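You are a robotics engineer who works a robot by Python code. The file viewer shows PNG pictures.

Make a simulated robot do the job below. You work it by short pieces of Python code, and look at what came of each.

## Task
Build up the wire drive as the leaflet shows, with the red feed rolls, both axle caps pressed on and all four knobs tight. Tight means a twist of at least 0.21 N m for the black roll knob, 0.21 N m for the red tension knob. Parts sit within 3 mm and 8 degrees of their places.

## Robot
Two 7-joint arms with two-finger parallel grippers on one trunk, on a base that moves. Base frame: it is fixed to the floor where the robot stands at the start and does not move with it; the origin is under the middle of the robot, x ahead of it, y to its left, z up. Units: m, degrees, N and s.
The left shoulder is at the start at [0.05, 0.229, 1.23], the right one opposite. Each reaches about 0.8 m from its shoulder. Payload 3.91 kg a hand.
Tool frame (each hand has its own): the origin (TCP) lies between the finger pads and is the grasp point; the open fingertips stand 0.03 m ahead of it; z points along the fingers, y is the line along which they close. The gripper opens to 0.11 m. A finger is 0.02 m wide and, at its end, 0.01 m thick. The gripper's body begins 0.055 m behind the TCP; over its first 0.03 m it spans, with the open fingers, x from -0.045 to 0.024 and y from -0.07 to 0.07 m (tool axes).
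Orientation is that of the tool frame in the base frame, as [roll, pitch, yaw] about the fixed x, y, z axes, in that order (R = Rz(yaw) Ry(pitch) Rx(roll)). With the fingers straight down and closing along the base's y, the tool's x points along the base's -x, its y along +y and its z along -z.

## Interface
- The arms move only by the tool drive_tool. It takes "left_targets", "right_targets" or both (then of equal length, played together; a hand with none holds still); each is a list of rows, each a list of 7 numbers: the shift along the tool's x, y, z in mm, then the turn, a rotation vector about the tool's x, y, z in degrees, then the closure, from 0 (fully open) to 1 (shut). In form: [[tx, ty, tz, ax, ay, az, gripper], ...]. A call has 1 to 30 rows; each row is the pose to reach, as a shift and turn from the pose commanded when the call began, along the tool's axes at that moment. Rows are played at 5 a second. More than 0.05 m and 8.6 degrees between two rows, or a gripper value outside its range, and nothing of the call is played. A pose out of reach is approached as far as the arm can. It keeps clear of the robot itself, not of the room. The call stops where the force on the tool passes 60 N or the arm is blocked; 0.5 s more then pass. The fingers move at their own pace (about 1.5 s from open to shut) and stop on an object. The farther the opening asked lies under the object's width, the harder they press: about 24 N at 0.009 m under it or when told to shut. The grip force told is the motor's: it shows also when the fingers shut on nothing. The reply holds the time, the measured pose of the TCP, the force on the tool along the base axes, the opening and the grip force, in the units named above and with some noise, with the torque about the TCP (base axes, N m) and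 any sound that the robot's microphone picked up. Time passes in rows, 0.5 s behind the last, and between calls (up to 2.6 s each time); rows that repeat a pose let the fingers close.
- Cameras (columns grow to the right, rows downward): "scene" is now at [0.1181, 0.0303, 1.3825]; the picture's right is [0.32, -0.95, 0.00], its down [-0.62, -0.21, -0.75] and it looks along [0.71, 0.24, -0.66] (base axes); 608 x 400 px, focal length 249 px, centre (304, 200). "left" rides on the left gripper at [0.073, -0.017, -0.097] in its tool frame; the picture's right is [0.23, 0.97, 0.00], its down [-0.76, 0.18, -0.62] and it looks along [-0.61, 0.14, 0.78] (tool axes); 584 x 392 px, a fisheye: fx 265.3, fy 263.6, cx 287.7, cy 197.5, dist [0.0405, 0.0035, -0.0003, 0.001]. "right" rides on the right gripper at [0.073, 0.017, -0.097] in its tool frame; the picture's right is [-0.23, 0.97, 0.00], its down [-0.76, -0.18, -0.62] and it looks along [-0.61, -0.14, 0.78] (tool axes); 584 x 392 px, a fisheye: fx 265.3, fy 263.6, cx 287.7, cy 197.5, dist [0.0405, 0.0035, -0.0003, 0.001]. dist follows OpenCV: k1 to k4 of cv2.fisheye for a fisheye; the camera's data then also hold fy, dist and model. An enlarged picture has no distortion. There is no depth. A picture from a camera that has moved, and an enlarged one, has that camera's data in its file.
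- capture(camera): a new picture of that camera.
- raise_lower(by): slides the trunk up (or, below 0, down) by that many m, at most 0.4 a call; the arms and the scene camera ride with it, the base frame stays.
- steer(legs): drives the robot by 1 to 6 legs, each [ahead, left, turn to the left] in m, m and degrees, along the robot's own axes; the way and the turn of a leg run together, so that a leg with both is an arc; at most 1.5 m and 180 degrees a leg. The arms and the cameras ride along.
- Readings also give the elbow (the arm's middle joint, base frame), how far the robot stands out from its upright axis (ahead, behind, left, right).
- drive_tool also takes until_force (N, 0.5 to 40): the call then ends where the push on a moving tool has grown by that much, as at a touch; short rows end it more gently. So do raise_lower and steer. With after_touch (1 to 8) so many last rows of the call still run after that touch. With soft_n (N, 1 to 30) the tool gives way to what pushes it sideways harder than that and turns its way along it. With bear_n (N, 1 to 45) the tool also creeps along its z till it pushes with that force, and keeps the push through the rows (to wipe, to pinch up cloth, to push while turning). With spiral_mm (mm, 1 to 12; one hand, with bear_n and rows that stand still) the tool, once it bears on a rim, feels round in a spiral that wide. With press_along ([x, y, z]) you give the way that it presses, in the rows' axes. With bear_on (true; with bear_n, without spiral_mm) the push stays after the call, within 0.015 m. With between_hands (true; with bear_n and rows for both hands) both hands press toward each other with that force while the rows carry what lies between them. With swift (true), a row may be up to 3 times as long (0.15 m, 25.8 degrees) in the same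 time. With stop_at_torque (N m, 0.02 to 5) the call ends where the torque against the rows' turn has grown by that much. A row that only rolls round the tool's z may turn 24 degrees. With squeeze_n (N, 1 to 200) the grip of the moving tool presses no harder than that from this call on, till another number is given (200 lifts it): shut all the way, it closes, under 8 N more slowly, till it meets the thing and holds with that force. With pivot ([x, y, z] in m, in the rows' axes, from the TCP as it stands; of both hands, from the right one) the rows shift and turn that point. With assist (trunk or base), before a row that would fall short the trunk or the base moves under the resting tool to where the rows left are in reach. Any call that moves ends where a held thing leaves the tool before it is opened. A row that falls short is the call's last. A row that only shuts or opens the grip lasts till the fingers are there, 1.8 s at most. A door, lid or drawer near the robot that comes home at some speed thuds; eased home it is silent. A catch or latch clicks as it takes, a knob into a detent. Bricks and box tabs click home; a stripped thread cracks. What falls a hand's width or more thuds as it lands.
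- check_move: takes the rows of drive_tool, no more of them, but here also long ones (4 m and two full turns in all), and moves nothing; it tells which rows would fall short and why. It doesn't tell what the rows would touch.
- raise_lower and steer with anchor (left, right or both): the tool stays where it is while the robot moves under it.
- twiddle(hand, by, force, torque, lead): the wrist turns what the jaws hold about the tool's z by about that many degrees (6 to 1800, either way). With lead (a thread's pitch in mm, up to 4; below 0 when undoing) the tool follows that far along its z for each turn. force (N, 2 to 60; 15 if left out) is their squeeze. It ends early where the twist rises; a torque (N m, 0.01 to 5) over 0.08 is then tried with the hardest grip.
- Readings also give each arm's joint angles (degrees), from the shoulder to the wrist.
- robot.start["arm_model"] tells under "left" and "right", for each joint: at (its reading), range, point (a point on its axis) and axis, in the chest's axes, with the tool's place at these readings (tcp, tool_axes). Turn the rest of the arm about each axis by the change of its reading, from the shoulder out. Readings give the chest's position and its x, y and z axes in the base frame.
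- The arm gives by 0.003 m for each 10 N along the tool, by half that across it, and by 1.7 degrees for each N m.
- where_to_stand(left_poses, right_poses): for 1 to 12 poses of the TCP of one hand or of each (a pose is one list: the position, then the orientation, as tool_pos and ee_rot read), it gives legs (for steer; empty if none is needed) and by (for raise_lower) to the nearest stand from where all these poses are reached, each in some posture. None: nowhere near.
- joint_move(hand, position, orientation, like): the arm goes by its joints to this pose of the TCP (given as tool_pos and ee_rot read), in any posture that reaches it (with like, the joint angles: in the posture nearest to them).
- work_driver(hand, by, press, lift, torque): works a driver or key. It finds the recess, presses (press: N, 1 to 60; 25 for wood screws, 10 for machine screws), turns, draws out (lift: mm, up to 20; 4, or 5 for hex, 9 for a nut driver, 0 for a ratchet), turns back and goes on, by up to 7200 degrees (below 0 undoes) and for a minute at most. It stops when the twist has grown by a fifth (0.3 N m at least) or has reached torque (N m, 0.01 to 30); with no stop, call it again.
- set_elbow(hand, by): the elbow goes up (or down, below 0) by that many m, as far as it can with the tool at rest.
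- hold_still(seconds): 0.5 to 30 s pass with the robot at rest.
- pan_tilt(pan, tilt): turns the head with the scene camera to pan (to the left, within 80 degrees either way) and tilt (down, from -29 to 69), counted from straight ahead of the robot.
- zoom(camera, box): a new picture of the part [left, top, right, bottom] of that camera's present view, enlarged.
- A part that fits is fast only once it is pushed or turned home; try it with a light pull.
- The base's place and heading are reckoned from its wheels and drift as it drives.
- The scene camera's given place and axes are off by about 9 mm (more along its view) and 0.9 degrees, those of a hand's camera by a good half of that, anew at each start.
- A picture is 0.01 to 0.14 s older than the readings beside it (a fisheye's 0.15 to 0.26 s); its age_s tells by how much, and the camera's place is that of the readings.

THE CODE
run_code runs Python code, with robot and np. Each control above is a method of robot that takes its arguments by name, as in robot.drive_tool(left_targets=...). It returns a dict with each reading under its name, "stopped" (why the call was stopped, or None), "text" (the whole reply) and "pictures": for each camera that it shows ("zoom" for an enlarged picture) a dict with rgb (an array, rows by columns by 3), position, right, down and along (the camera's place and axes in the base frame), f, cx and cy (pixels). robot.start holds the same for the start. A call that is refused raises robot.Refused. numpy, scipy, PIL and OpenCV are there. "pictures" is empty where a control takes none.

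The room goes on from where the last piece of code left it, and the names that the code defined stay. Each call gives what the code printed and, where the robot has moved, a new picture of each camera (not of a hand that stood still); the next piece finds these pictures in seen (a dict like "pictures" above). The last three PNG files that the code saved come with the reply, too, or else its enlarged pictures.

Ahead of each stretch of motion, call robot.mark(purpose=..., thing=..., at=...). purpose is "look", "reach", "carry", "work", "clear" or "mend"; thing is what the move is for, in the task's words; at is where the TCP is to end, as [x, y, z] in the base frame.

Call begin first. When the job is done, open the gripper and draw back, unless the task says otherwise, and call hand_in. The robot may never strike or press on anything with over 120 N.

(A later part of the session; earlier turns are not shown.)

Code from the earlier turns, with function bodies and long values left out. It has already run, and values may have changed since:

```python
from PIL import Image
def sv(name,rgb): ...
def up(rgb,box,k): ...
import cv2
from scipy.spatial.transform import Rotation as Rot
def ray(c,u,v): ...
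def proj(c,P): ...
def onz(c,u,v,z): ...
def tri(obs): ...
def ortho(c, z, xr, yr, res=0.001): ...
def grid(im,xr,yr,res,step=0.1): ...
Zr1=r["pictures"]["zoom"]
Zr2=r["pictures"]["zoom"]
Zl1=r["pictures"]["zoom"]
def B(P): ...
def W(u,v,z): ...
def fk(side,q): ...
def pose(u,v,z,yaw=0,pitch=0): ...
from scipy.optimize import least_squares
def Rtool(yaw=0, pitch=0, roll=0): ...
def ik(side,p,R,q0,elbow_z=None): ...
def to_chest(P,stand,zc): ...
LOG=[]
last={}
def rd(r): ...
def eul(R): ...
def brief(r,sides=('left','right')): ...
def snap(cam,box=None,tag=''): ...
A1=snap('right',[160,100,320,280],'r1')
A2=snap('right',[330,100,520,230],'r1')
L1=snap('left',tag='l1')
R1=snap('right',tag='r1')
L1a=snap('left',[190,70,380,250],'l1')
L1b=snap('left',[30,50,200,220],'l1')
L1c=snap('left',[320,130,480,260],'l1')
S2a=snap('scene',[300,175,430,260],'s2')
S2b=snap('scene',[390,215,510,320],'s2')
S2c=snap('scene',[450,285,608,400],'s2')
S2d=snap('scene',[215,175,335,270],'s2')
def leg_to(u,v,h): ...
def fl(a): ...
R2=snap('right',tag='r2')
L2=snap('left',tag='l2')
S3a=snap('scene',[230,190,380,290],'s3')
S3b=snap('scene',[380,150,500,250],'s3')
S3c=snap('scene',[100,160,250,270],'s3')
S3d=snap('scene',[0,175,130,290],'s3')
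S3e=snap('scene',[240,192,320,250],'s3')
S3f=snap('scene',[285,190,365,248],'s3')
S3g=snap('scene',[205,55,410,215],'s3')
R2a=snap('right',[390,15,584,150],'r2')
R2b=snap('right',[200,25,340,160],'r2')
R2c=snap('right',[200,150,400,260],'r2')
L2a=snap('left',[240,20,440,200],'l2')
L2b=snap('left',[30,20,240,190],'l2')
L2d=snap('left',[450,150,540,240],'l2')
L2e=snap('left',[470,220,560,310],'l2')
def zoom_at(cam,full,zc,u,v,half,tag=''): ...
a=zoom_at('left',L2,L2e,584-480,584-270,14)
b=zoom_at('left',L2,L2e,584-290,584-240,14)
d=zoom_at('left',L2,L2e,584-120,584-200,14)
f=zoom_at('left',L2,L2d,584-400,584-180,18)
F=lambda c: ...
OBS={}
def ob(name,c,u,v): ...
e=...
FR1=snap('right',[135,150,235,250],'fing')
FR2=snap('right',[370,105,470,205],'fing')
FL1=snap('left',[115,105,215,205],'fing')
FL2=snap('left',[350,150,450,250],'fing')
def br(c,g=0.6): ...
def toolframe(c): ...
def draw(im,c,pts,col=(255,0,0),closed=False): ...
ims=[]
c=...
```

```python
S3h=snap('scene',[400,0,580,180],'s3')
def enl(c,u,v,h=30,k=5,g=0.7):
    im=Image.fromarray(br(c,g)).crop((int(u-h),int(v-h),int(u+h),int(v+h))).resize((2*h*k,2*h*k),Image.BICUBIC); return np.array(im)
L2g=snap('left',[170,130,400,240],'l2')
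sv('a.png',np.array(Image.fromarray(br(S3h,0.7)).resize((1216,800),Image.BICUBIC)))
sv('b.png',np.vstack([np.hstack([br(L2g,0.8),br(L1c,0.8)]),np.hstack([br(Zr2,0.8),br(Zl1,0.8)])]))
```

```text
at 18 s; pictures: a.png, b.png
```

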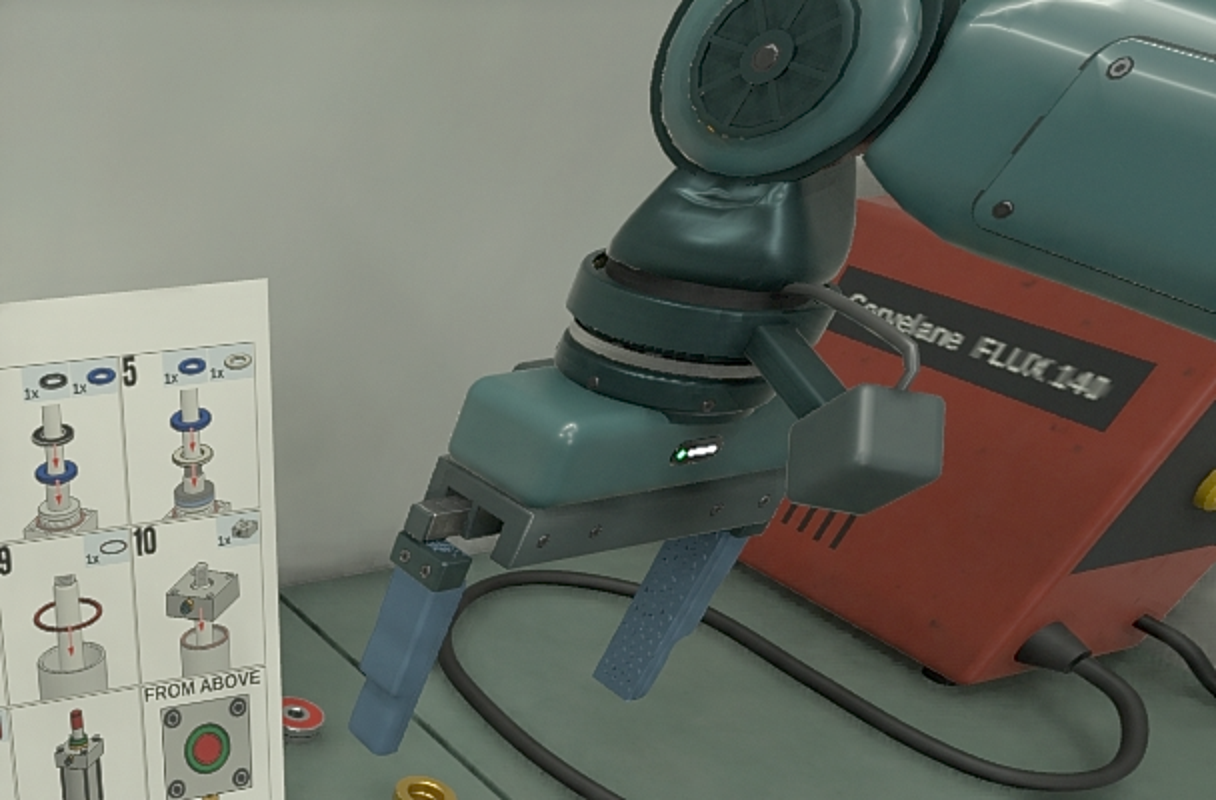

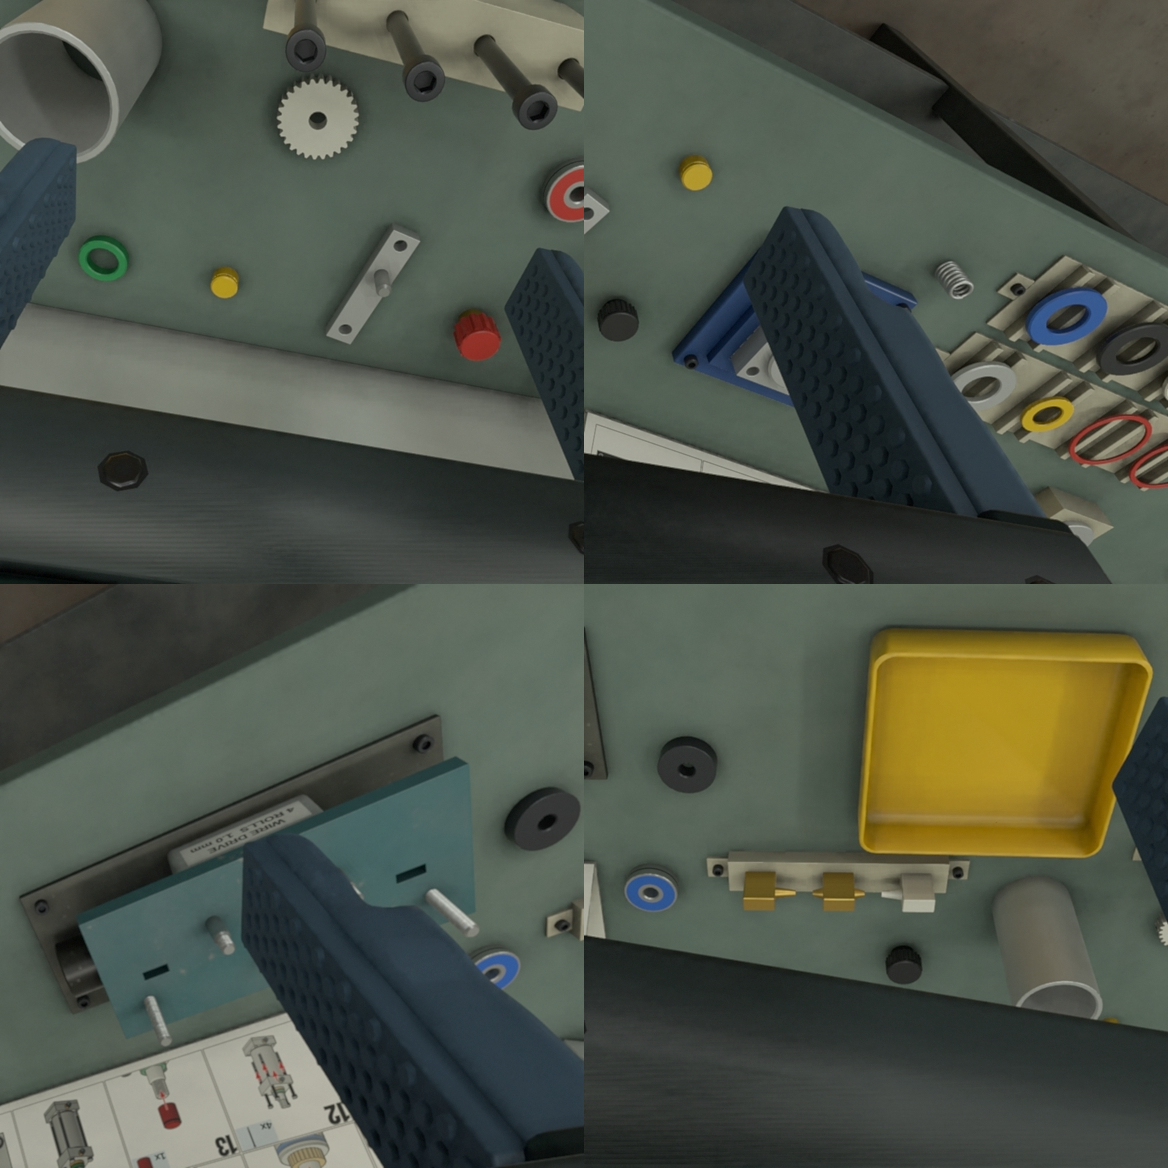

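```python
def adopt(c,cam,epoch):
    c=dict(c); c['cam']=cam; c['epoch']=epoch; c['id']=len(LOG); c['rd']=None; LOG.append(c); return c
Zr1=adopt(Zr1,'right',0); Zr2=adopt(Zr2,'right',0); Zl1=adopt(Zl1,'left',0)
def obs(c,s):
    for it in s.split(';'):
        n,u,v=it.split(); ob(n,c,float(u),float(v))
obs(Zr1,"gear1 366.5 129;pinion 389 265.5;blueR 132 231;bush 299 394;redR 408.5 479;lfBR 431 357")
obs(A1,"blueR 118.5 117.5;bush 213 337;redR 269 444;lfBR 343 348")
obs(R2c,"pinion 232.5 69;bush 75 225;redR 171.5 360;lfBR 238 218")
obs(S3b,"blueR 439 267;bush 266 113;redR 149 43;lfBR 138 137")
obs(Zr2,"sFR 42 323;sBR 84 418;sFL 424 160;oR 166 456;gR 227 364;oL 474 347;broll1 547 238;rackR 562 341;cFL 468 180")
obs(A2,"sFR 71 240;sBR 52 346;sFL 432 238;oR 158 409;gL 375 343;oL 438 406;cFL 495 265;cBR 97 392;broll1 455 341")
obs(R2a,"sBR 97 535")
obs(Zl1,"broll1 102.5 186;blueL 66.5 308.5;rackR 134 287;rackL 374 289;bknob1 319.5 383")
obs(L1b,"broll1 202 228;blueL 184 331;sFL 50 45;rackR 248 333;lfBL 128 288")
obs(L2b,"blueL 127 218;rackL 458 278;bknob1 419.5 386;green 532 484")
obs(S3c,"broll1 439 326;blueL 485 180;rackR 412 219;rackL 117 283;bknob1 190 156;broll2 166 97;green 67 115;oL 575 201;lfBL 550 196")
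obs(S3d,"gear2 129 223;brackR 178 298;arm2p 50 126;arm2n 42 172;arm2f 122 90;green 383 58;broll2 478 40;bknob1 500 97;rackL 430 218")
obs(L2a,"gear2 145.5 356.5;brackR 89 198;bolt1 133.5 289;bolt2 250 319;bolt3 359.5 346;bolt4 463.5 372;redL 401 429;cap2 55 517;arm2n 226 479;arm2f 172.5 560.5;arm2p 210 522;arm1p 532 151;arm1f 468.5 200;keyL 492 43")
obs(L2g,"gear2 317.5 120;bolt1 305 50.5;bolt2 424.5 80.5;bolt3 537 110;green 103 260;cap2 224 285;arm2n 400 245;arm2f 345 329;arm2p 383 291;rknob2 477 343")
obs(L1a,"rknob1 209 117;cap1 496 293;keyR 127 245;keyL 323 325;arm1n 392 331;arm1f 317.5 400.5;arm1p 340 395;bknob2 422 434;redL 285.5 517;brackR 51 351")
obs(S2a,"bolt1 242 107;bolt2 196 89;bolt3 153 70;bolt4 112 53;brackR 251 282;arm2p 251 127;arm2n 227 152;arm2f 294 128;rknob2 198 87;green 459 211;broll2 540 243;bknob1 533 301;rackL 426 352")
obs(S2b,"broll1 274 328;blueL 381 262;rackR 297 243;rackL 80 133;bknob1 167 91;broll2 172 44;green 107 19;oL 487 329;lfBL 434 322")
obs(S2c,"oL 226 58;gL 314 176;gR 498 277;pin 383 252;pL 366 178;pR 418 205;sFL 92 205;broll1 31 56;cFL 118 163;cBL 165 60")
obs(S2d,"rknob1 426 324;cap1 283 211;bknob2 370 147;arm1p 416 176;arm1n 363 209;arm1f 440 185;keyL 413 225;keyR 535 296;bolt4 510 47;bolt3 546 65;bolt2 583 84;spring1 149 125")
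obs(L1c,"cap1 112 175;bknob2 34 324;spring1 377 288")
FOBS=[(FR1,1,-1,338,114),(FR1,-1,-1,413,248),(FR2,1,1,100,181),(FR2,-1,1,96,327),(FL1,1,-1,493,181),(FL1,-1,-1,492,321),(FL2,1,1,185,120),(FL2,-1,1,116,245)]
CAL={'scene':np.zeros(6),'left':np.zeros(6),'right':np.zeros(6)}
EP={}   # epoch -> (dx,dy,dyaw) that takes that epoch's base frame to the reference (epoch 1)
def Rc(c):
    R=np.array([c['right'],c['down'],c['along']],float).T; U,_,Vt=np.linalg.svd(R); return U@Vt
def cor(c,cal=None,ep=None):
    cal=CAL[c['cam']] if cal is None else cal
    if '_R' not in c: c['_R']=Rc(c)
    R=c['_R']; p=np.array(c['position'])+R@cal[:3]; R=R@Rot.from_rotvec(cal[3:]).as_matrix()
    if ep is not None:
        Rz=Rot.from_rotvec([0,0,ep[2]]).as_matrix(); p=Rz@p+np.array([ep[0],ep[1],ep[3] if len(ep)>3 else 0]); R=Rz@R
    d=dict(c); d.update(position=p,right=R[:,0],down=R[:,1],along=R[:,2]); return d
def run_ba():
    names=[n for n,o in OBS.items() if len(set(tuple(np.round(LOG[i]['position'],2)) for i in o))>1]
    eps=sorted(set(LOG[i]['epoch'] for n in names for i in OBS[n])-{1})
    X0=np.array([tri([(LOG[i],u,v) for i,(u,v) in OBS[n].items()])[0] for n in names])
    ids=sorted(set(i for n in names for i in OBS[n]))
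    byimg={i:([k for k,n in enumerate(names) if i in OBS[n]],np.array([OBS[n][i] for n in names if i in OBS[n]])) for i in ids}
    cams=['scene','left','right']
    def un(x): return {c:x[6*k:6*k+6] for k,c in enumerate(cams)},{e:x[20+3*k:23+3*k] for k,e in enumerate(eps)},x[18:20],x[20+3*len(eps):].reshape(-1,3)
    def f(x):
        cal,ep,fg,X=un(x); out=[]
        for i in ids:
            c=LOG[i]; k,uv=byimg[i]; out.append((proj(cor(c,cal[c['cam']],ep.get(c['epoch'])),X[k])-uv).ravel()/1.2)
        for c,sx,sy,u,v in FOBS:
            t,R=toolframe(c); w=c['rd'][c['cam']+'_grip_width']/2
            out.append((proj(cor(c,cal[c['cam']]),t+R@np.array([sx*fg[0],sy*(w+fg[1]),0.03]))-(u,v))/3)
        for c in cams: out+= [cal[c][:3]/(0.006 if c=='scene' else 0.004),cal[c][3:]/(0.01 if c=='scene' else 0.006)]
        for e in eps: out.append(ep[e]/np.array([0.01,0.01,0.02]))
        out.append([(fg[0]-0.0098)/0.0005,(fg[1]-0.0003)/0.0004])
        return np.concatenate(out)
    x0=np.concatenate([CAL[c] for c in cams]+[[0.0098,0.0003]]+[EP.get(e,np.zeros(3)) for e in eps]+[X0.ravel()])
    s=least_squares(f,x0,loss='soft_l1',x_scale=0.001)
    cal,ep,fg,X=un(s.x); CAL.update(cal); EP.update(ep)
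    cov=np.linalg.inv(s.jac.T@s.jac); sd=np.sqrt(np.diag(cov))
    for k,c in enumerate(cams): print(c,'t mm',np.round(cal[c][:3]*1000,1),'r deg',np.round(np.degrees(cal[c][3:]),2),'sd',np.round(sd[6*k:6*k+3]*1000,1),np.round(np.degrees(sd[6*k+3:6*k+6]),2))
    print('ep',ep,'fg',fg,'rms',np.sqrt(np.mean(s.fun**2)))
    for i in ids:
        c=LOG[i]; k,uv=byimg[i]; e=proj(cor(c,cal[c['cam']],ep.get(c['epoch'])),X[k])-uv
        bad=[(names[k[j]],np.round(e[j],1).tolist()) for j in range(len(k)) if np.linalg.norm(e[j])>3]
        print(i,c['cam'],'mean',np.round(e.mean(0),1),'rms',round(float(np.sqrt((e**2).mean())),1),bad)
    return dict(zip(names,X))
PT=run_ba()
for n,P in PT.items(): print(n,B(P))
```

```text
scene t mm [0.4 0.2 3.3] r deg [-0.09  0.37  0.34] sd [0.8 1.2 0.9] [0.1  0.06 0.03]
left t mm [ 0.4 -0.7 -2.8] r deg [-0.31 -0.36 -0.61] sd [0.4 0.3 1. ] [0.1  0.1  0.07]
right t mm [ 0.4 -2.   6.4] r deg [-0.64 -0.19  0.04] sd [0.3 0.3 1. ] [0.1  0.09 0.08]
ep {0: array([ 0.0002,  0.0019, -0.0019])} fg [0.0096 0.0002] rms 0.9245367741005646
1 right mean [2.1 1.8] rms 2.3 [('bush', [3.9, 3.1]), ('redR', [3.1, 1.7]), ('lfBR', [3.4, 0.0])]
2 right mean [ 2.2 -1.9] rms 2.7 [('oL', [6.2, -1.4]), ('gL', [4.8, -1.3]), ('cFL', [0.5, -4.5]), ('sFL', [1.9, -4.4]), ('broll1', [3.5, -2.6])]
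7 left mean [-0.8 -0. ] rms 1.0 [('brackR', [-2.9, 0.9])]
8 left mean [-1.3  1.4] rms 2.2 [('rackR', [-0.4, 3.1]), ('blueL', [-5.5, 0.3])]
9 left mean [-0.2 -0.2] rms 0.4 []
10 scene mean [-0.   0.4] rms 1.0 [('arm2f', [-3.5, -0.3])]
11 scene mean [-0.1  0.4] rms 0.6 []
12 scene mean [ 0.4 -0.3] rms 0.8 []
13 scene mean [-0.2 -0.4] rms 1.0 [('bolt2', [2.5, -2.5])]
17 scene mean [-0.2 -0.4] rms 1.0 []
18 scene mean [-0.7 -0.6] rms 1.2 []
19 scene mean [ 0.5 -0.5] rms 0.9 []
20 scene mean [-0.1 -0.1] rms 0.7 []
21 scene mean [-0.2  0.2] rms 0.3 []
22 scene mean [0.  0.5] rms 0.6 []
24 right mean [-0.3  0.4] rms 0.7 []
25 right mean [-0.5 -1. ] rms 0.9 []
26 right mean [-1.  0.] rms 1.0 []
27 left mean [0.2 0. ] rms 0.4 []
28 left mean [ 0.6 -0.3] rms 0.6 []
44 left mean [ 0.3 -0.2] rms 0.5 []
45 right mean [-1.3 -0.7] rms 1.2 [('blueR', [-2.8, -1.3])]
46 right mean [0.  0.8] rms 1.1 [('gR', [2.8, 1.5])]
47 left mean [0.4 0.2] rms 1.1 []
oL [0.6303 0.0136 0.9532]
gL [ 0.5893 -0.038   0.9411]
gR [ 0.5879 -0.1102  0.9412]
pin [ 0.5825 -0.0742  0.9232]
pL [ 0.6288 -0.0638  0.9208]
pR [ 0.6283 -0.0859  0.9211]
oR [ 0.6274 -0.1634  0.9536]
cBR [ 0.6496 -0.1874  0.9082]
cFR [ 0.5514 -0.1863  0.9068]
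cBL [0.6518 0.0365 0.9101]
cFL [0.5568 0.0384 0.9047]
sFL [0.5616 0.0395 0.8545]
sFR [ 0.5569 -0.2079  0.8552]
gear1 [ 0.5531 -0.343   0.8552]
pinion [ 0.63   -0.3731  0.8642]
blueR [ 0.5485 -0.4872  0.8594]
bush [ 0.6844 -0.4653  0.8734]
redR [ 0.801  -0.4569  0.8546]
lfBR [ 0.7148 -0.3934  0.8487]
sBR [ 0.6477 -0.2093  0.8533]
broll1 [0.6494 0.1047 0.8555]
rackR [0.742  0.1176 0.8513]
blueL [0.756  0.0683 0.8594]
rackL [0.7428 0.29   0.8534]
bknob1 [0.8323 0.2548 0.865 ]
lfBL [0.7361 0.0286 0.8491]
green [0.9221 0.3515 0.852 ]
broll2 [0.9185 0.2846 0.8546]
gear2 [0.796  0.4682 0.8559]
brackR [0.7251 0.4216 0.8527]
arm2p [0.8906 0.5358 0.871 ]
arm2n [0.8641 0.5406 0.8552]
arm2f [0.9428 0.5251 0.8522]
bolt1 [0.7247 0.4447 0.9946]
bolt2 [0.7261 0.4859 0.9906]
bolt3 [0.7259 0.5255 0.9931]
bolt4 [0.7255 0.5644 0.9948]
redL [0.8049 0.6353 0.8553]
arm1p [0.6588 0.6127 0.8747]
arm1f [0.6833 0.606  0.8552]
keyL [0.6268 0.5841 0.8511]
rknob2 [0.9192 0.6135 0.8709]
rknob1 [0.5227 0.4694 0.8768]
cap1 [0.5548 0.672  0.8602]
keyR [0.6253 0.4491 0.8516]
arm1n [0.6087 0.6274 0.8565]
bknob2 [0.673  0.6865 0.8653]
spring1 [0.5518 0.8748 0.8649]
at 18 s; pictures: none, as the robot has not moved
```

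```python
def tool_on_plane(c,u,v,axis,val):
    t,R=toolframe(c); o,d=ray(cor(c),u,v); o=R.T@(o-t); d=R.T@d; return o+d*(val-o[axis])/d[axis]
for p in [(97,276),(492,222),(82,332),(524,283),(520,300),(555,380)]: print(p,tool_on_plane(R2,*p,0,0.024))
# overlay of a box model on the scene camera's view of the right hand
im=np.array(Image.fromarray(br(S3h,0.7)).resize((1216,800),Image.BICUBIC)); c=cor(S3h); c=dict(c,f=c['f']*2,cx=c['cx']*2+0.5,cy=c['cy']*2+0.5)
t=last['right_tool_pos'];R=Rot.from_euler('xyz',last['right_ee_rot'],degrees=True).as_matrix()
def box(im,c,t,R,lo,hi,col):
    import itertools
    V=[np.array(v) for v in itertools.product(*zip(lo,hi))]
    for i in range(8):
        for j in range(i):
            if np.sum(V[i]!=V[j])==1: draw(im,c,[t+R@V[i],t+R@V[j]],col)
box(im,c,t,R,(-0.024,-0.058,-0.10),(0.024,0.058,-0.055),(255,0,0))
box(im,c,t,R,(0.06,-0.005,-0.135),(0.11,0.045,-0.085),(255,255,0))
box(im,c,t,R,(-0.01,0.055,-0.04),(0.01,0.065,0.03),(0,255,0)); box(im,c,t,R,(-0.01,-0.065,-0.04),(0.01,-0.055,0.03),(0,255,0))
sv('a.png',im)
print('tube',[B(onz(cor(L2b),*p,z))[:2] for z in (0.93,0.94) for p in [(498,364)]],[B(onz(cor(S3d),245,101,z))[:2] for z in (0.93,0.94)],B(tri([(cor(L2b),498,364),(cor(S3d),245,100)])[0]))
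```

```text
(97, 276) [ 0.024  -0.0568 -0.0547]
(492, 222) [ 0.024   0.0556 -0.0557]
(82, 332) [ 0.024  -0.0516 -0.0743]
(524, 283) [ 0.024   0.0541 -0.0731]
(520, 300) [ 0.024   0.0512 -0.0762]
(555, 380) [ 0.024   0.0509 -0.0928]
tube [array([0.7729, 0.3436]), array([0.7691, 0.3468])] [array([0.7984, 0.3632]), array([0.7852, 0.3538])] [0.7696 0.3467 0.9484]
at 18 s; pictures: a.png
```

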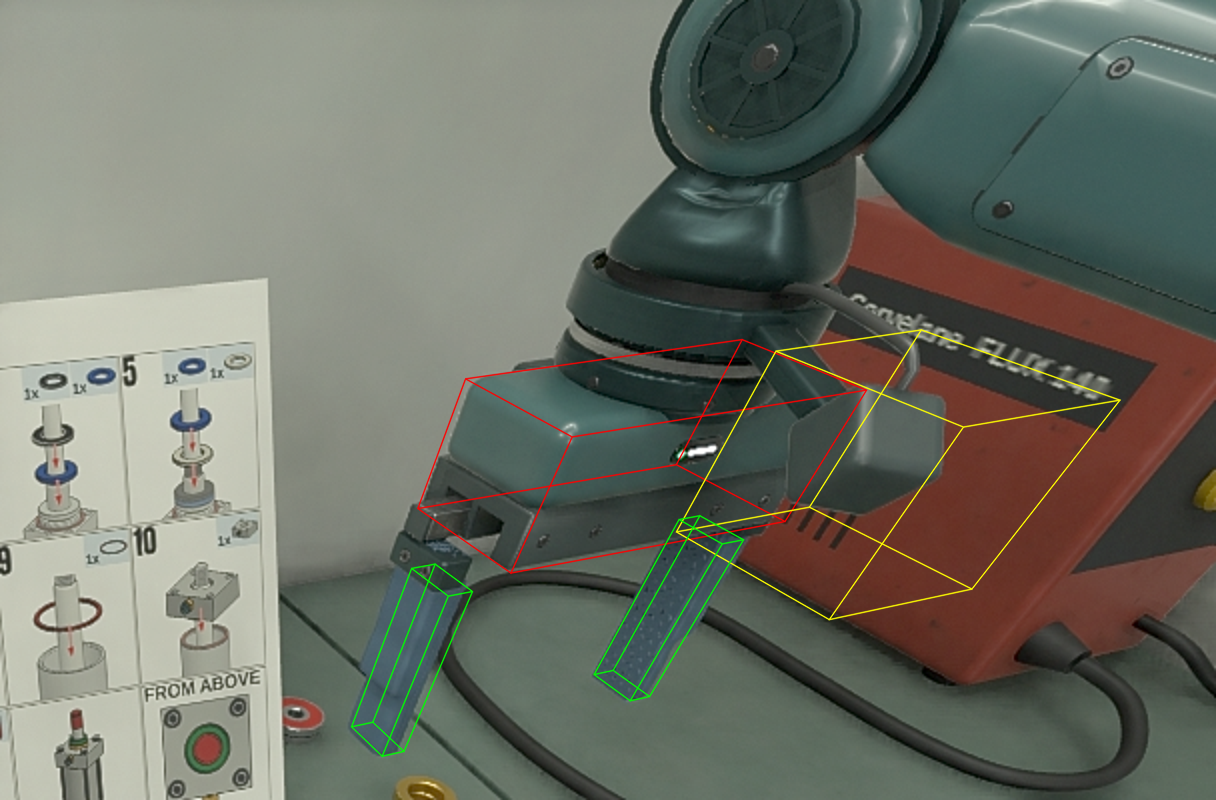

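```python
RB=Rot.from_euler('z',13.7,degrees=True).as_matrix()
R0=Rot.from_euler('xyz',[180,0,180],degrees=True).as_matrix()
YAW={'left':0.,'right':0.}; GRIP={'left':0.,'right':0.}
def Rof(p): # p=(u,v,z,yaw,lean_u,lean_v): lean = fingers swung toward +u / +v
    return RB@Rot.from_rotvec(np.radians([p[5],-p[4],0])).as_matrix()@Rot.from_euler('z',p[3],degrees=True).as_matrix()@R0
def Tcur(s): return last[s+'_tool_pos'].copy(),Rot.from_euler('xyz',last[s+'_ee_rot'],degrees=True).as_matrix()
def cur(s):
    t,R=Tcur(s); M=RB.T@R@R0.T; z=M[:,2]; ax=np.cross([0,0,1],z); n=np.linalg.norm(ax); rv=ax/n*np.arcsin(n) if n>1e-9 else np.zeros(3)
    Y=Rot.from_rotvec(-rv).as_matrix()@M; y=np.degrees(np.arctan2(Y[1,0],Y[0,0])); y+=360*np.round((YAW[s]-y)/360)
    return np.array([*B(t),y,-np.degrees(rv[1]),np.degrees(rv[0])])
def P6(p): p=list(p); return np.array(p+[0.]*(6-len(p)),float)
def dense(pts,rad=0.04):
    pts=[P6(p) for p in pts]; out=[pts[0]]
    def line(a,b): out.extend(a+(b-a)*t for t in np.linspace(0,1,40)[1:])
    a=pts[0]
    for i in range(1,len(pts)-1):
        p=pts[i]; d0=np.linalg.norm((p-pts[i-1])[:3]); d1=np.linalg.norm((pts[i+1]-p)[:3])
        k0=min(0.5,rad/max(d0,1e-6)); k1=min(0.5,rad/max(d1,1e-6))
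        s=p+(pts[i-1]-p)*k0; e=p+(pts[i+1]-p)*k1; line(a,s)
        out.extend((1-t)**2*s+2*t*(1-t)*p+t*t*e for t in np.linspace(0,1,30)[1:]); a=e
    line(a,pts[-1]); return np.array(out)
def cost(D,step,rstep=7.8):
    d=np.diff(D,axis=0); return np.concatenate([[0],np.cumsum(np.maximum(np.linalg.norm(d[:,:3],axis=1)/step,np.linalg.norm(d[:,3:],axis=1)/rstep)+1e-9)])
def timed(D,C,N,ramp=2.0):
    ramp=min(ramp,N/2); t=np.arange(1,N+1.); T=N-ramp
    s=np.where(t<ramp,t*t/(2*ramp),np.where(t>N-ramp,T-(N-t)**2/(2*ramp),t-ramp/2))/T
    return np.array([np.interp(s*C[-1],C,D[:,k]) for k in range(6)]).T
def clos(w): return float(np.clip(1-w/0.11,0,1))
def torows(s,poses,g):
    t,R=Tcur(s); g=np.broadcast_to(g,(len(poses),))
    return [fl(np.r_[R.T@(W(*p[:3])-t)*1000,np.degrees(Rot.from_matrix(R.T@Rof(p)).as_rotvec()),gi]) for p,gi in zip(poses,g)]
def plan(paths,step=0.04,rad=0.04):
    Ds={s:dense([cur(s)]+list(p),rad) for s,p in paths.items()}; Cs={s:cost(D,step) for s,D in Ds.items()}
    N=int(np.ceil(max(C[-1] for C in Cs.values())+2)); N=max(N,2)
    return {s:timed(Ds[s],Cs[s],N) for s in Ds}
def go(left=None,right=None,wl=None,wr=None,step=0.04,rad=0.04,dry=False,quiet=False,**kw):
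    paths={s:p for s,p in (('left',left),('right',right)) if p is not None}
    PP=plan(paths,step,rad); g={s:(GRIP[s] if w is None else clos(w)) for s,w in (('left',wl),('right',wr))}
    N=len(next(iter(PP.values())))
    if dry:
        idx=list(range(N)) if N<=30 else list(np.unique(np.linspace(0,N-1,30).round().astype(int)))
        r=robot.check_move(**{s+'_targets':torows(s,PP[s][idx],g[s]) for s in PP}); print(N,'rows:',r['text']); return r['text']=='every row is in reach'
    if N>30: raise ValueError('too many rows %d'%N)
    r=rd(robot.drive_tool(**{s+'_targets':torows(s,PP[s],g[s]) for s in PP},**kw))
    for s in PP: GRIP[s]=g[s]; YAW[s]=PP[s][-1][3]; YAW[s]=cur(s)[3]
    if not quiet: show(r,list(PP))
    return r
def show(r,sides=('left','right')):
    print('t',r.get('clock'),'stopped',r.get('stopped'),'base',r.get('robot x, y, heading'),'chest',r['chest position'][2])
    for s in sides: print(' ',s,cur(s),'F',RB.T@np.array(r[s+'_wrist_force']).round(1),'T',r[s+'_torque'],'w',r[s+'_grip_width'],r[s+'_finger_force'],'q',np.round(r[s+'_joint angles']).astype(int).tolist(),'elb',B(r[s+'_elbow']).round(2))
    std=('clock','left_','right_','trunk travel','robot x','stands out','chest','head pan')
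    for l in r['text'].split('\n'):
        if not l.startswith(std): print('  >>',l)
def mark(purpose,thing,p): robot.mark(purpose=purpose,thing=thing,at=fl(W(*p[:3])))
g1=B(PT['gear1']); g2=B(PT['gear2'])
Lp=[(g2[0],g2[1],1.05,-150),(g2[0],g2[1],0.925,-150)]; Rp=[(g1[0],g1[1],0.98,40),(g1[0],g1[1],0.925,50)]
print(cur('left'),cur('right'))
go(left=Lp+[(g2[0],g2[1],0.877,-150)],right=Rp+[(g1[0],g1[1],0.877,50)],wl=0.066,wr=0.066,rad=0.015,dry=True)
print(plan({'left':Lp,'right':Rp},rad=0.015)['left'])
```

```text
[ 0.7444  0.4506  1.1034 -0.6     0.001   0.1   ] [ 0.5776 -0.3498  1.0638 -0.4998 -0.1017 -0.1991]
26 rows: every row is in reach
[[   0.7451    0.4508    1.1027   -2.5447    0.001     0.0987]
 [   0.7471    0.4515    1.1006   -8.3787    0.001     0.0948]
 [   0.7498    0.4524    1.0978  -16.1574    0.0009    0.0896]
 [   0.7525    0.4534    1.0951  -23.9362    0.0009    0.0844]
 [   0.7551    0.4543    1.0923  -31.7149    0.0008    0.0792]
 [   0.7578    0.4552    1.0895  -39.4936    0.0008    0.074 ]
 [   0.7605    0.4561    1.0867  -47.2723    0.0007    0.0688]
 [   0.7632    0.457     1.0839  -55.0511    0.0007    0.0636]
 [   0.7659    0.4579    1.0812  -62.8298    0.0006    0.0583]
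 [   0.7686    0.4588    1.0784  -70.6085    0.0006    0.0531]
 [   0.7713    0.4597    1.0756  -78.3872    0.0005    0.0479]
 [   0.7739    0.4607    1.0728  -86.166     0.0004    0.0427]
 [   0.7766    0.4616    1.07    -93.9447    0.0004    0.0375]
 [   0.7793    0.4625    1.0673 -101.7234    0.0003    0.0323]
 [   0.782     0.4634    1.0645 -109.5021    0.0003    0.0271]
 [   0.7847    0.4643    1.0617 -117.2809    0.0002    0.0219]
 [   0.7874    0.4652    1.0588 -125.0596    0.0002    0.0167]
 [   0.79      0.4661    1.0553 -132.8383    0.0001    0.0115]
 [   0.7927    0.4671    1.0505 -140.617     0.0001    0.0063]
 [   0.7954    0.468     1.0418 -148.3958    0.        0.0011]
 [   0.796     0.4682    1.0048 -150.        0.        0.    ]
 [   0.796     0.4682    0.9649 -150.        0.        0.    ]
 [   0.796     0.4682    0.935  -150.        0.        0.    ]
 [   0.796     0.4682    0.925  -150.        0.        0.    ]]
at 18 s; pictures: scene
```

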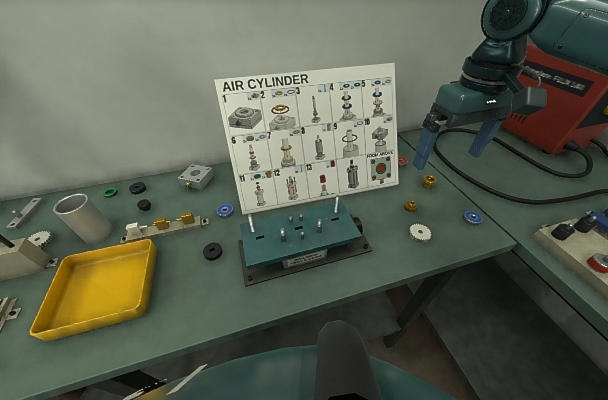

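```python
Lp=[(g2[0],g2[1],1.05,-150),(g2[0],g2[1],0.95,-150)]; Rp=[(g1[0],g1[1],0.98,40),(g1[0],g1[1],0.93,50)]
mark("reach","white gears",Lp[-1])
r=go(left=Lp,right=Rp,wl=0.066,wr=0.066,rad=0.015)
```

```text
t 23.3 stopped None base [0.1719, 0.0952, -11.8] chest 1.1624
  left [   0.7967    0.4678    0.9497 -149.9997   -0.0732   -0.2732] F [-0.8507  0.3103  0.4   ] T [-0.03, -0.02, 0.01] w 0.0661 0.1 q [51, 87, -52, 72, 89, -88, -140] elb [0.5  0.5  1.15]
  right [ 0.5536 -0.3413  0.9291 49.9001  0.0121 -0.1409] F [-0.0213 -0.5095 -0.4   ] T [-0.03, 0.0, 0.0] w 0.0658 0.0 q [85, 42, -91, 93, 86, -86, -24] elb [ 0.28 -0.45  1.14]
  >> left joints allow a turn about the tool's z of: [30.0, -310.0]
  >> right joints allow a turn about the tool's z of: [190.0, -140.0]
at 23 s; pictures: scene, right, left
```

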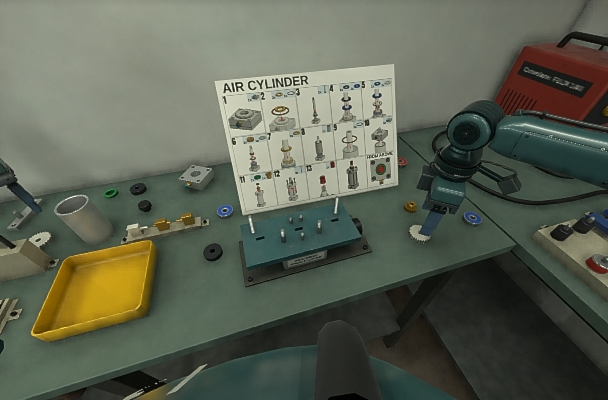

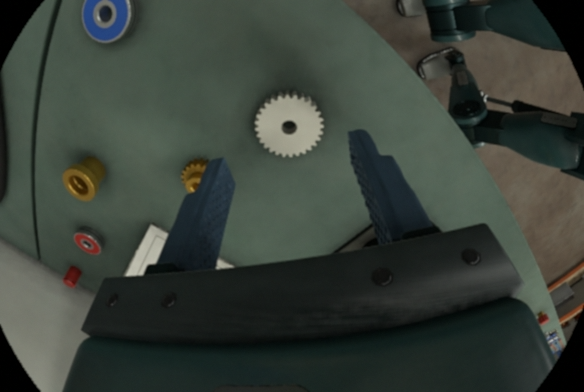

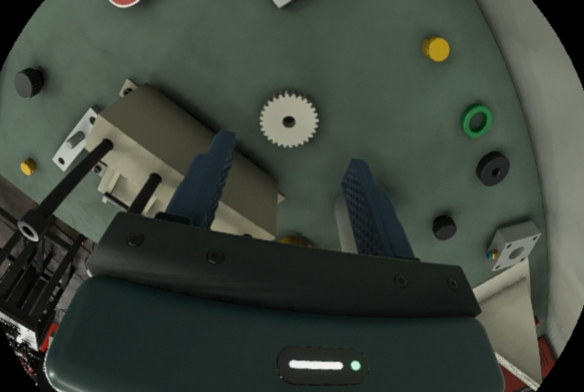

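```python
R3=snap('right',tag='r3'); L3=snap('left',tag='l3')
def zoomP(cam,P,half,full=None,tag=''):
    full=full or snap(cam); p=proj(cor(full),P); H,Wd=full['rgb'].shape[:2]
    hx=half*(1.52 if cam=='scene' else 1); p=[np.clip(p[0],hx,Wd-hx),np.clip(p[1],half,H-half)]
    return snap(cam,[p[0]-hx,p[1]-half,p[0]+hx,p[1]+half],tag)
R3a=snap('right',[200,70,380,250]); R3b=snap('right',[55,145,175,265]); R3c=zoomP('right',PT['gear1'],46,R3); R3d=snap('right',[60,0,160,100])
L3a=snap('left',[195,70,375,250]); L3b=snap('left',[400,25,530,250]); L3c=zoomP('left',PT['gear2'],46,L3); L3d=snap('left',[5,55,145,255])
def mk(c,names,g=0.8):
    im=br(c,g).copy()
    for n in names:
        p=proj(cor(c),PT[n]); cv2.drawMarker(im,(int(round(p[0])),int(round(p[1]))),(255,0,0),cv2.MARKER_CROSS,7,1)
    return im
sv('a.png',np.vstack([np.hstack([mk(R3a,PT),mk(R3b,PT)]),np.hstack([mk(R3c,PT),mk(R3d,PT)])]))
sv('b.png',np.vstack([np.hstack([mk(L3a,PT),mk(L3b,PT)]),np.hstack([mk(L3c,PT),mk(L3d,PT)])]))
```

```text
at 23 s; pictures: a.png, b.png
```

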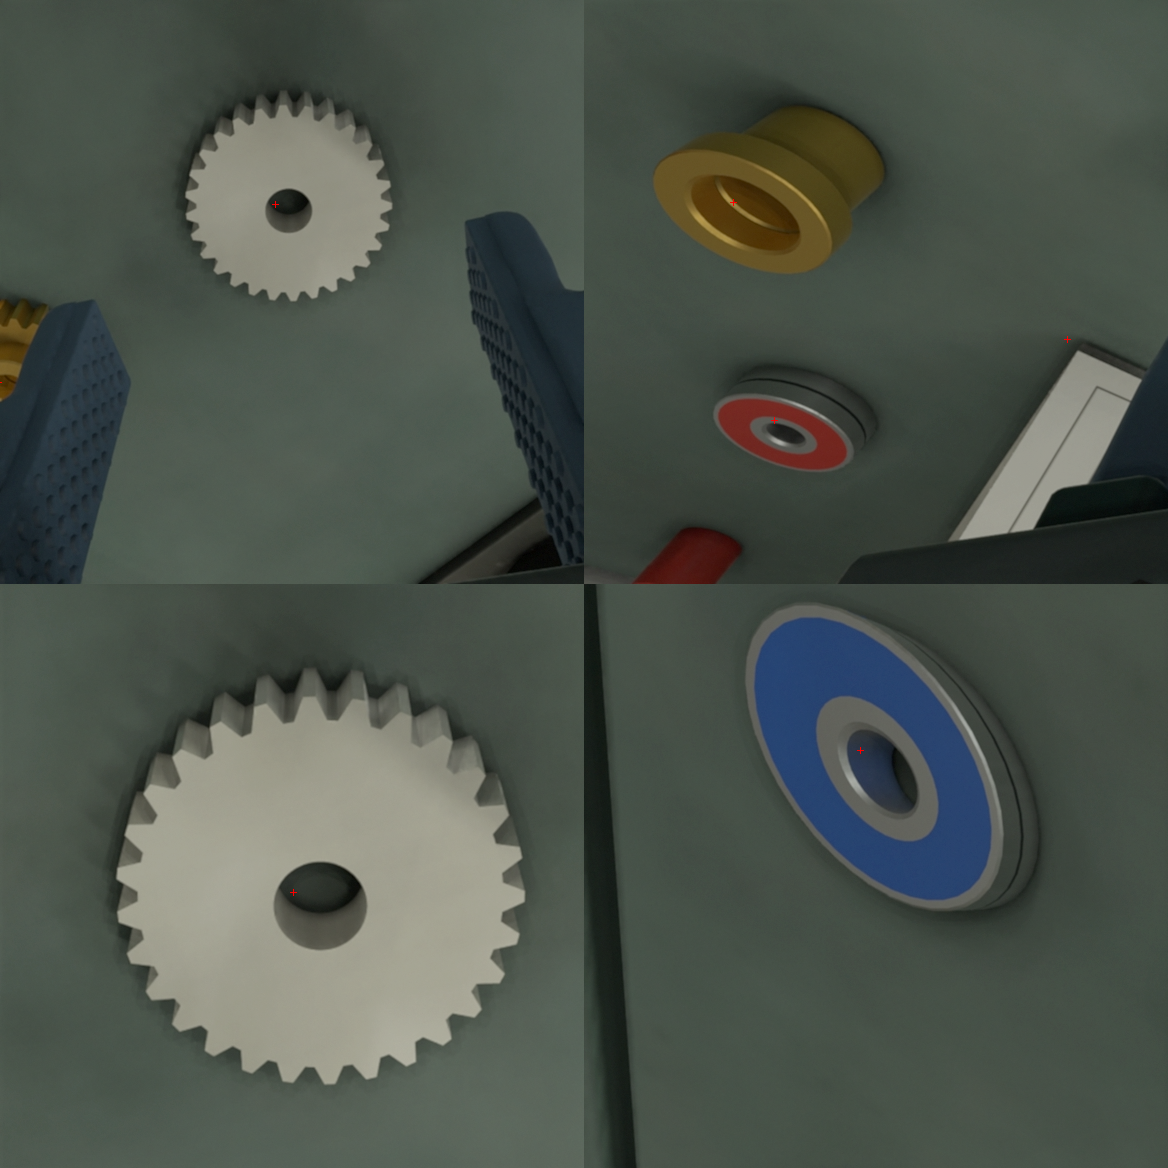

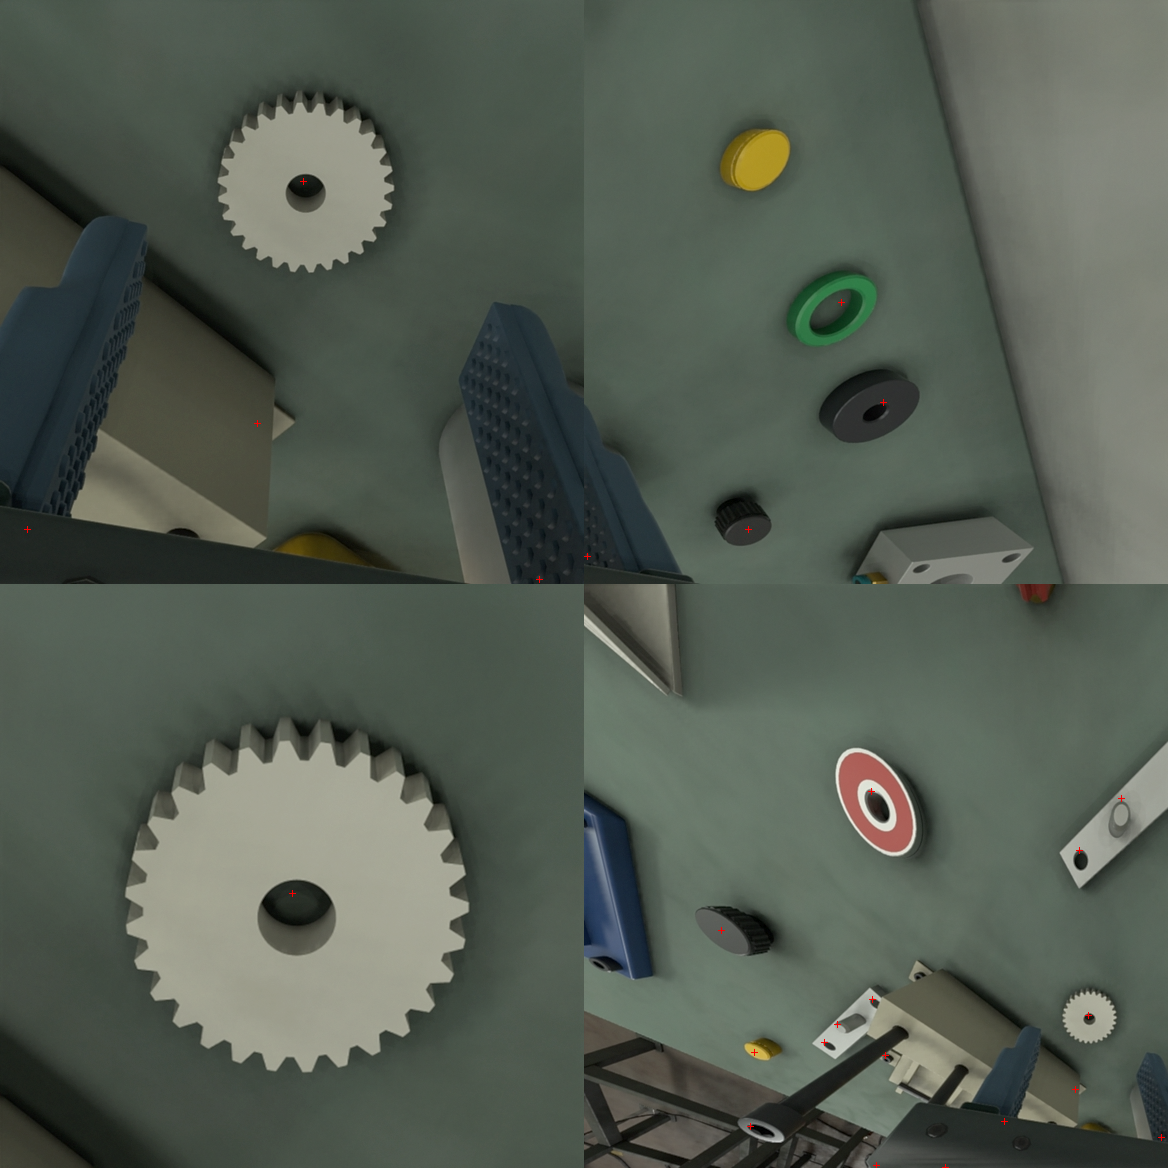

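```python
for c in (R1,R2,R3,L1,L2,L3):
    t,R=toolframe(c); print(c['cam'],(R.T@(c['position']-t)*1000).round(1),(R.T@Rc(c)).round(4).tolist())
obs(R3a,"gear1 288.7 210.5"); obs(R3c,"gear1 320.5 321.5"); obs(R3b,"bush 161 211;redR 200 434;lfBR 495 349"); obs(R3d,"blueR 293 183")
obs(L3a,"gear2 305.5 193"); obs(L3c,"gear2 297 333"); obs(L3b,"cap2 177 162;green 248 312;broll2 291 411;bknob1 161 528")
obs(L3d,"redL 293 221;arm2n 496.5 276;bknob2 138 347;gear2 505.5 435;arm1n 246 462;bolt4 177 545;cap1 175 468")
FOBS+=[(R3a,1,-1,93,300),(R3a,-1,-1,131,380),(R3a,1,1,465,221),(L3a,1,-1,147,225),(L3a,1,1,495,302),(L3a,-1,1,459,381)]
def shotkey(c): return (c['cam'],)+tuple(np.round(c['position']*500).astype(int))
SH={}
def run_ba(sp=0.0008,sr=0.002,verbose=True):
    from scipy.sparse import lil_matrix
    names=[n for n,o in OBS.items() if len(set(tuple(np.round(LOG[i]['position'],2)) for i in o))>1]
    eps=sorted(set(LOG[i]['epoch'] for n in names for i in OBS[n])-{1})
    X0=np.array([PT[n] if n in PT else tri([(cor(LOG[i]),u,v) for i,(u,v) in OBS[n].items()])[0] for n in names])
    ids=sorted(set(i for n in names for i in OBS[n]))
    shots=[]; so={}
    for i in ids:
        c=LOG[i]
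        for k,j in enumerate(shots):
            if LOG[j]['cam']==c['cam'] and np.linalg.norm(LOG[j]['position']-c['position'])<0.001 and np.linalg.norm(LOG[j]['along']-c['along'])<0.003: so[i]=k; break
        else: so[i]=len(shots); shots.append(i)
    byimg={i:([k for k,n in enumerate(names) if i in OBS[n]],np.array([OBS[n][i] for n in names if i in OBS[n]])) for i in ids}
    cams=['scene','left','right']; a=20+3*len(eps); b=a+6*len(shots)
    def un(x): return {c:x[6*k:6*k+6] for k,c in enumerate(cams)},{e:x[20+3*k:23+3*k] for k,e in enumerate(eps)},x[18:20],x[a:b].reshape(-1,6),x[b:].reshape(-1,3)
    def f(x):
        cal,ep,fg,sh,X=un(x); out=[]
        for i in ids:
            c=LOG[i]; k,uv=byimg[i]; out.append((proj(cor(c,cal[c['cam']]+sh[so[i]],ep.get(c['epoch'])),X[k])-uv).ravel()/1.0)
        for c,sx,sy,u,v in FOBS:
            t,R=toolframe(c); w=c['rd'][c['cam']+'_grip_width']/2
            out.append((proj(cor(c,cal[c['cam']]),t+R@np.array([sx*fg[0],sy*(w+fg[1]),0.03]))-(u,v))/(c['f']/250))
        for c in cams: out+= [cal[c][:3]/(0.006 if c=='scene' else 0.004),cal[c][3:]/(0.01 if c=='scene' else 0.006)]
        for e in eps: out.append(ep[e]/np.array([0.01,0.01,0.02]))
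        out.append([(fg[0]-0.0098)/0.0005,(fg[1]-0.0003)/0.0004]); out.append((sh/np.array([sp]*3+[sr]*3)).ravel())
        return np.concatenate(out)
    x0=np.concatenate([CAL[c] for c in cams]+[[0.0098,0.0003]]+[EP.get(e,np.zeros(3)) for e in eps]+[np.zeros(6*len(shots)),X0.ravel()])
    s=least_squares(f,x0,loss='soft_l1',x_scale=0.001,max_nfev=30)
    cal,ep,fg,sh,X=un(s.x); CAL.update(cal); EP.update(ep)
    cov=np.linalg.inv(s.jac.T@s.jac); sd=np.sqrt(np.diag(cov))
    for k,c in enumerate(cams): print(c,'t mm',np.round(cal[c][:3]*1000,1),'r deg',np.round(np.degrees(cal[c][3:]),2),'sd',np.round(sd[6*k:6*k+3]*1000,1),np.round(np.degrees(sd[6*k+3:6*k+6]),2))
    print('ep',ep,'fg',fg,'rms',np.sqrt(np.mean(s.fun**2)))
    for k,j in enumerate(shots): print('shot',j,LOG[j]['cam'],(RB.T@Rc(LOG[j])@sh[k][:3]*1000).round(1),np.degrees(RB.T@Rc(LOG[j])@sh[k][3:]).round(2))
    for i in ids:
        SH[i]=sh[so[i]]
        c=LOG[i]; k,uv=byimg[i]; e=proj(cor(c,cal[c['cam']]+sh[so[i]],ep.get(c['epoch'])),X[k])-uv
        bad=[(names[k[j]],np.round(e[j],1).tolist()) for j in range(len(k)) if np.linalg.norm(e[j])>2.5]
        if bad: print(i,c['cam'],'rms',round(float(np.sqrt((e**2).mean())),1),bad)
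    return dict(zip(names,X))
PT=run_ba()
for n in 'gear1 gear2 pinion blueR redR redL broll1 broll2 arm2n arm2f arm1n arm1f green lfBR lfBL oL oR gL gR pin pL pR cFR cBR cFL cBL'.split(): print(n,B(PT[n]))
```

```text
right [ 73.2  16.6 -98.6] [[-0.2262, -0.7616, -0.6073], [0.9741, -0.1764, -0.1415], [0.0006, -0.6236, 0.7817]]
right [ 74.1  17.  -98.4] [[-0.2273, -0.76, -0.6089], [0.9738, -0.1776, -0.1419], [-0.0003, -0.6252, 0.7805]]
right [ 73.9  18.6 -98. ] [[-0.2249, -0.7616, -0.6078], [0.9744, -0.1747, -0.1418], [0.0018, -0.6241, 0.7814]]
left [ 71.8 -16.8 -97.3] [[0.2299, -0.7599, -0.6081], [0.9732, 0.1798, 0.1434], [0.0004, -0.6247, 0.7808]]
left [ 72.4 -18.6 -98.8] [[0.2287, -0.7615, -0.6064], [0.9735, 0.1797, 0.1415], [0.0012, -0.6227, 0.7824]]
left [ 72.9 -16.7 -98.4] [[0.2282, -0.7614, -0.6068], [0.9736, 0.1794, 0.1411], [0.0014, -0.623, 0.7822]]
scene t mm [2.6 1.6 3.2] r deg [0.08 0.24 0.37] sd [1.2 1.7 1.3] [0.15 0.12 0.11]
left t mm [-0.9 -0.2 -5. ] r deg [-0.26 -0.23 -0.55] sd [0.6 0.4 1.3] [0.12 0.14 0.11]
right t mm [-0.6 -1.1  4.9] r deg [-0.41  0.02  0.11] sd [0.5 0.5 1.3] [0.18 0.14 0.11]
ep {0: array([ 0.0008, -0.0001, -0.0004])} fg [0.0097 0.0007] rms 0.7343889354702444
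shot 1 right [-0.   0.2  0.3] [ 0.06 -0.06  0.52]
shot 7 left [-0.2 -0.2  1. ] [-0.14 -0.11 -0.09]
shot 10 scene [ 0.2 -0.2  0.4] [-0.04  0.03 -0.01]
shot 17 scene [-0.1  0.2 -0.5] [-0.   -0.05 -0.01]
shot 24 right [ 0.   0.5 -0.4] [ 0.    0.05 -0.01]
shot 27 left [ 0.4 -0.2 -1.2] [-0.07  0.05 -0.03]
shot 45 right [0.  0.1 0.2] [-0.01 -0.01 -0.1 ]
shot 47 left [-0.2 -0.   0.2] [ 0.05 -0.03 -0.06]
shot 50 right [ 0.1 -0.8 -0.8] [ 0.    0.03 -0.1 ]
shot 54 left [-0.3  0.1  0.5] [-0.09 -0.05  0.15]
10 scene rms 0.9 [('arm2f', [-3.3, -0.3])]
13 scene rms 1.1 [('bolt2', [2.3, -2.9])]
17 scene rms 0.9 [('cFL', [-2.4, -1.4])]
46 right rms 1.0 [('gR', [3.1, 0.7])]
57 left rms 1.0 [('bknob2', [3.2, 0.4])]
gear1 [ 0.5514 -0.3418  0.8579]
gear2 [0.7944 0.4664 0.8582]
pinion [ 0.6281 -0.3718  0.8664]
blueR [ 0.5485 -0.4857  0.8606]
redR [ 0.7951 -0.4527  0.8597]
redL [0.8021 0.6312 0.8599]
broll1 [0.6453 0.1036 0.8608]
broll2 [0.9149 0.2829 0.8583]
arm2n [0.8616 0.5383 0.8582]
arm2f [0.9396 0.523  0.8554]
arm1n [0.6076 0.6239 0.8588]
arm1f [0.6821 0.6036 0.8578]
green [0.9192 0.3503 0.8548]
lfBR [ 0.7112 -0.391   0.8524]
lfBL [0.7321 0.028  0.8544]
oL [0.6276 0.0127 0.9561]
oR [ 0.6253 -0.1631  0.9558]
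gL [ 0.5869 -0.0384  0.9439]
gR [ 0.586  -0.1102  0.9436]
pin [ 0.5804 -0.0743  0.9259]
pL [ 0.6265 -0.064   0.9236]
pR [ 0.6261 -0.086   0.9237]
cFR [ 0.5498 -0.1858  0.9091]
cBR [ 0.6472 -0.1866  0.911 ]
cFL [0.5528 0.0371 0.9109]
cBL [0.6481 0.0355 0.9144]
at 23 s; pictures: none, as the robot has not moved
```

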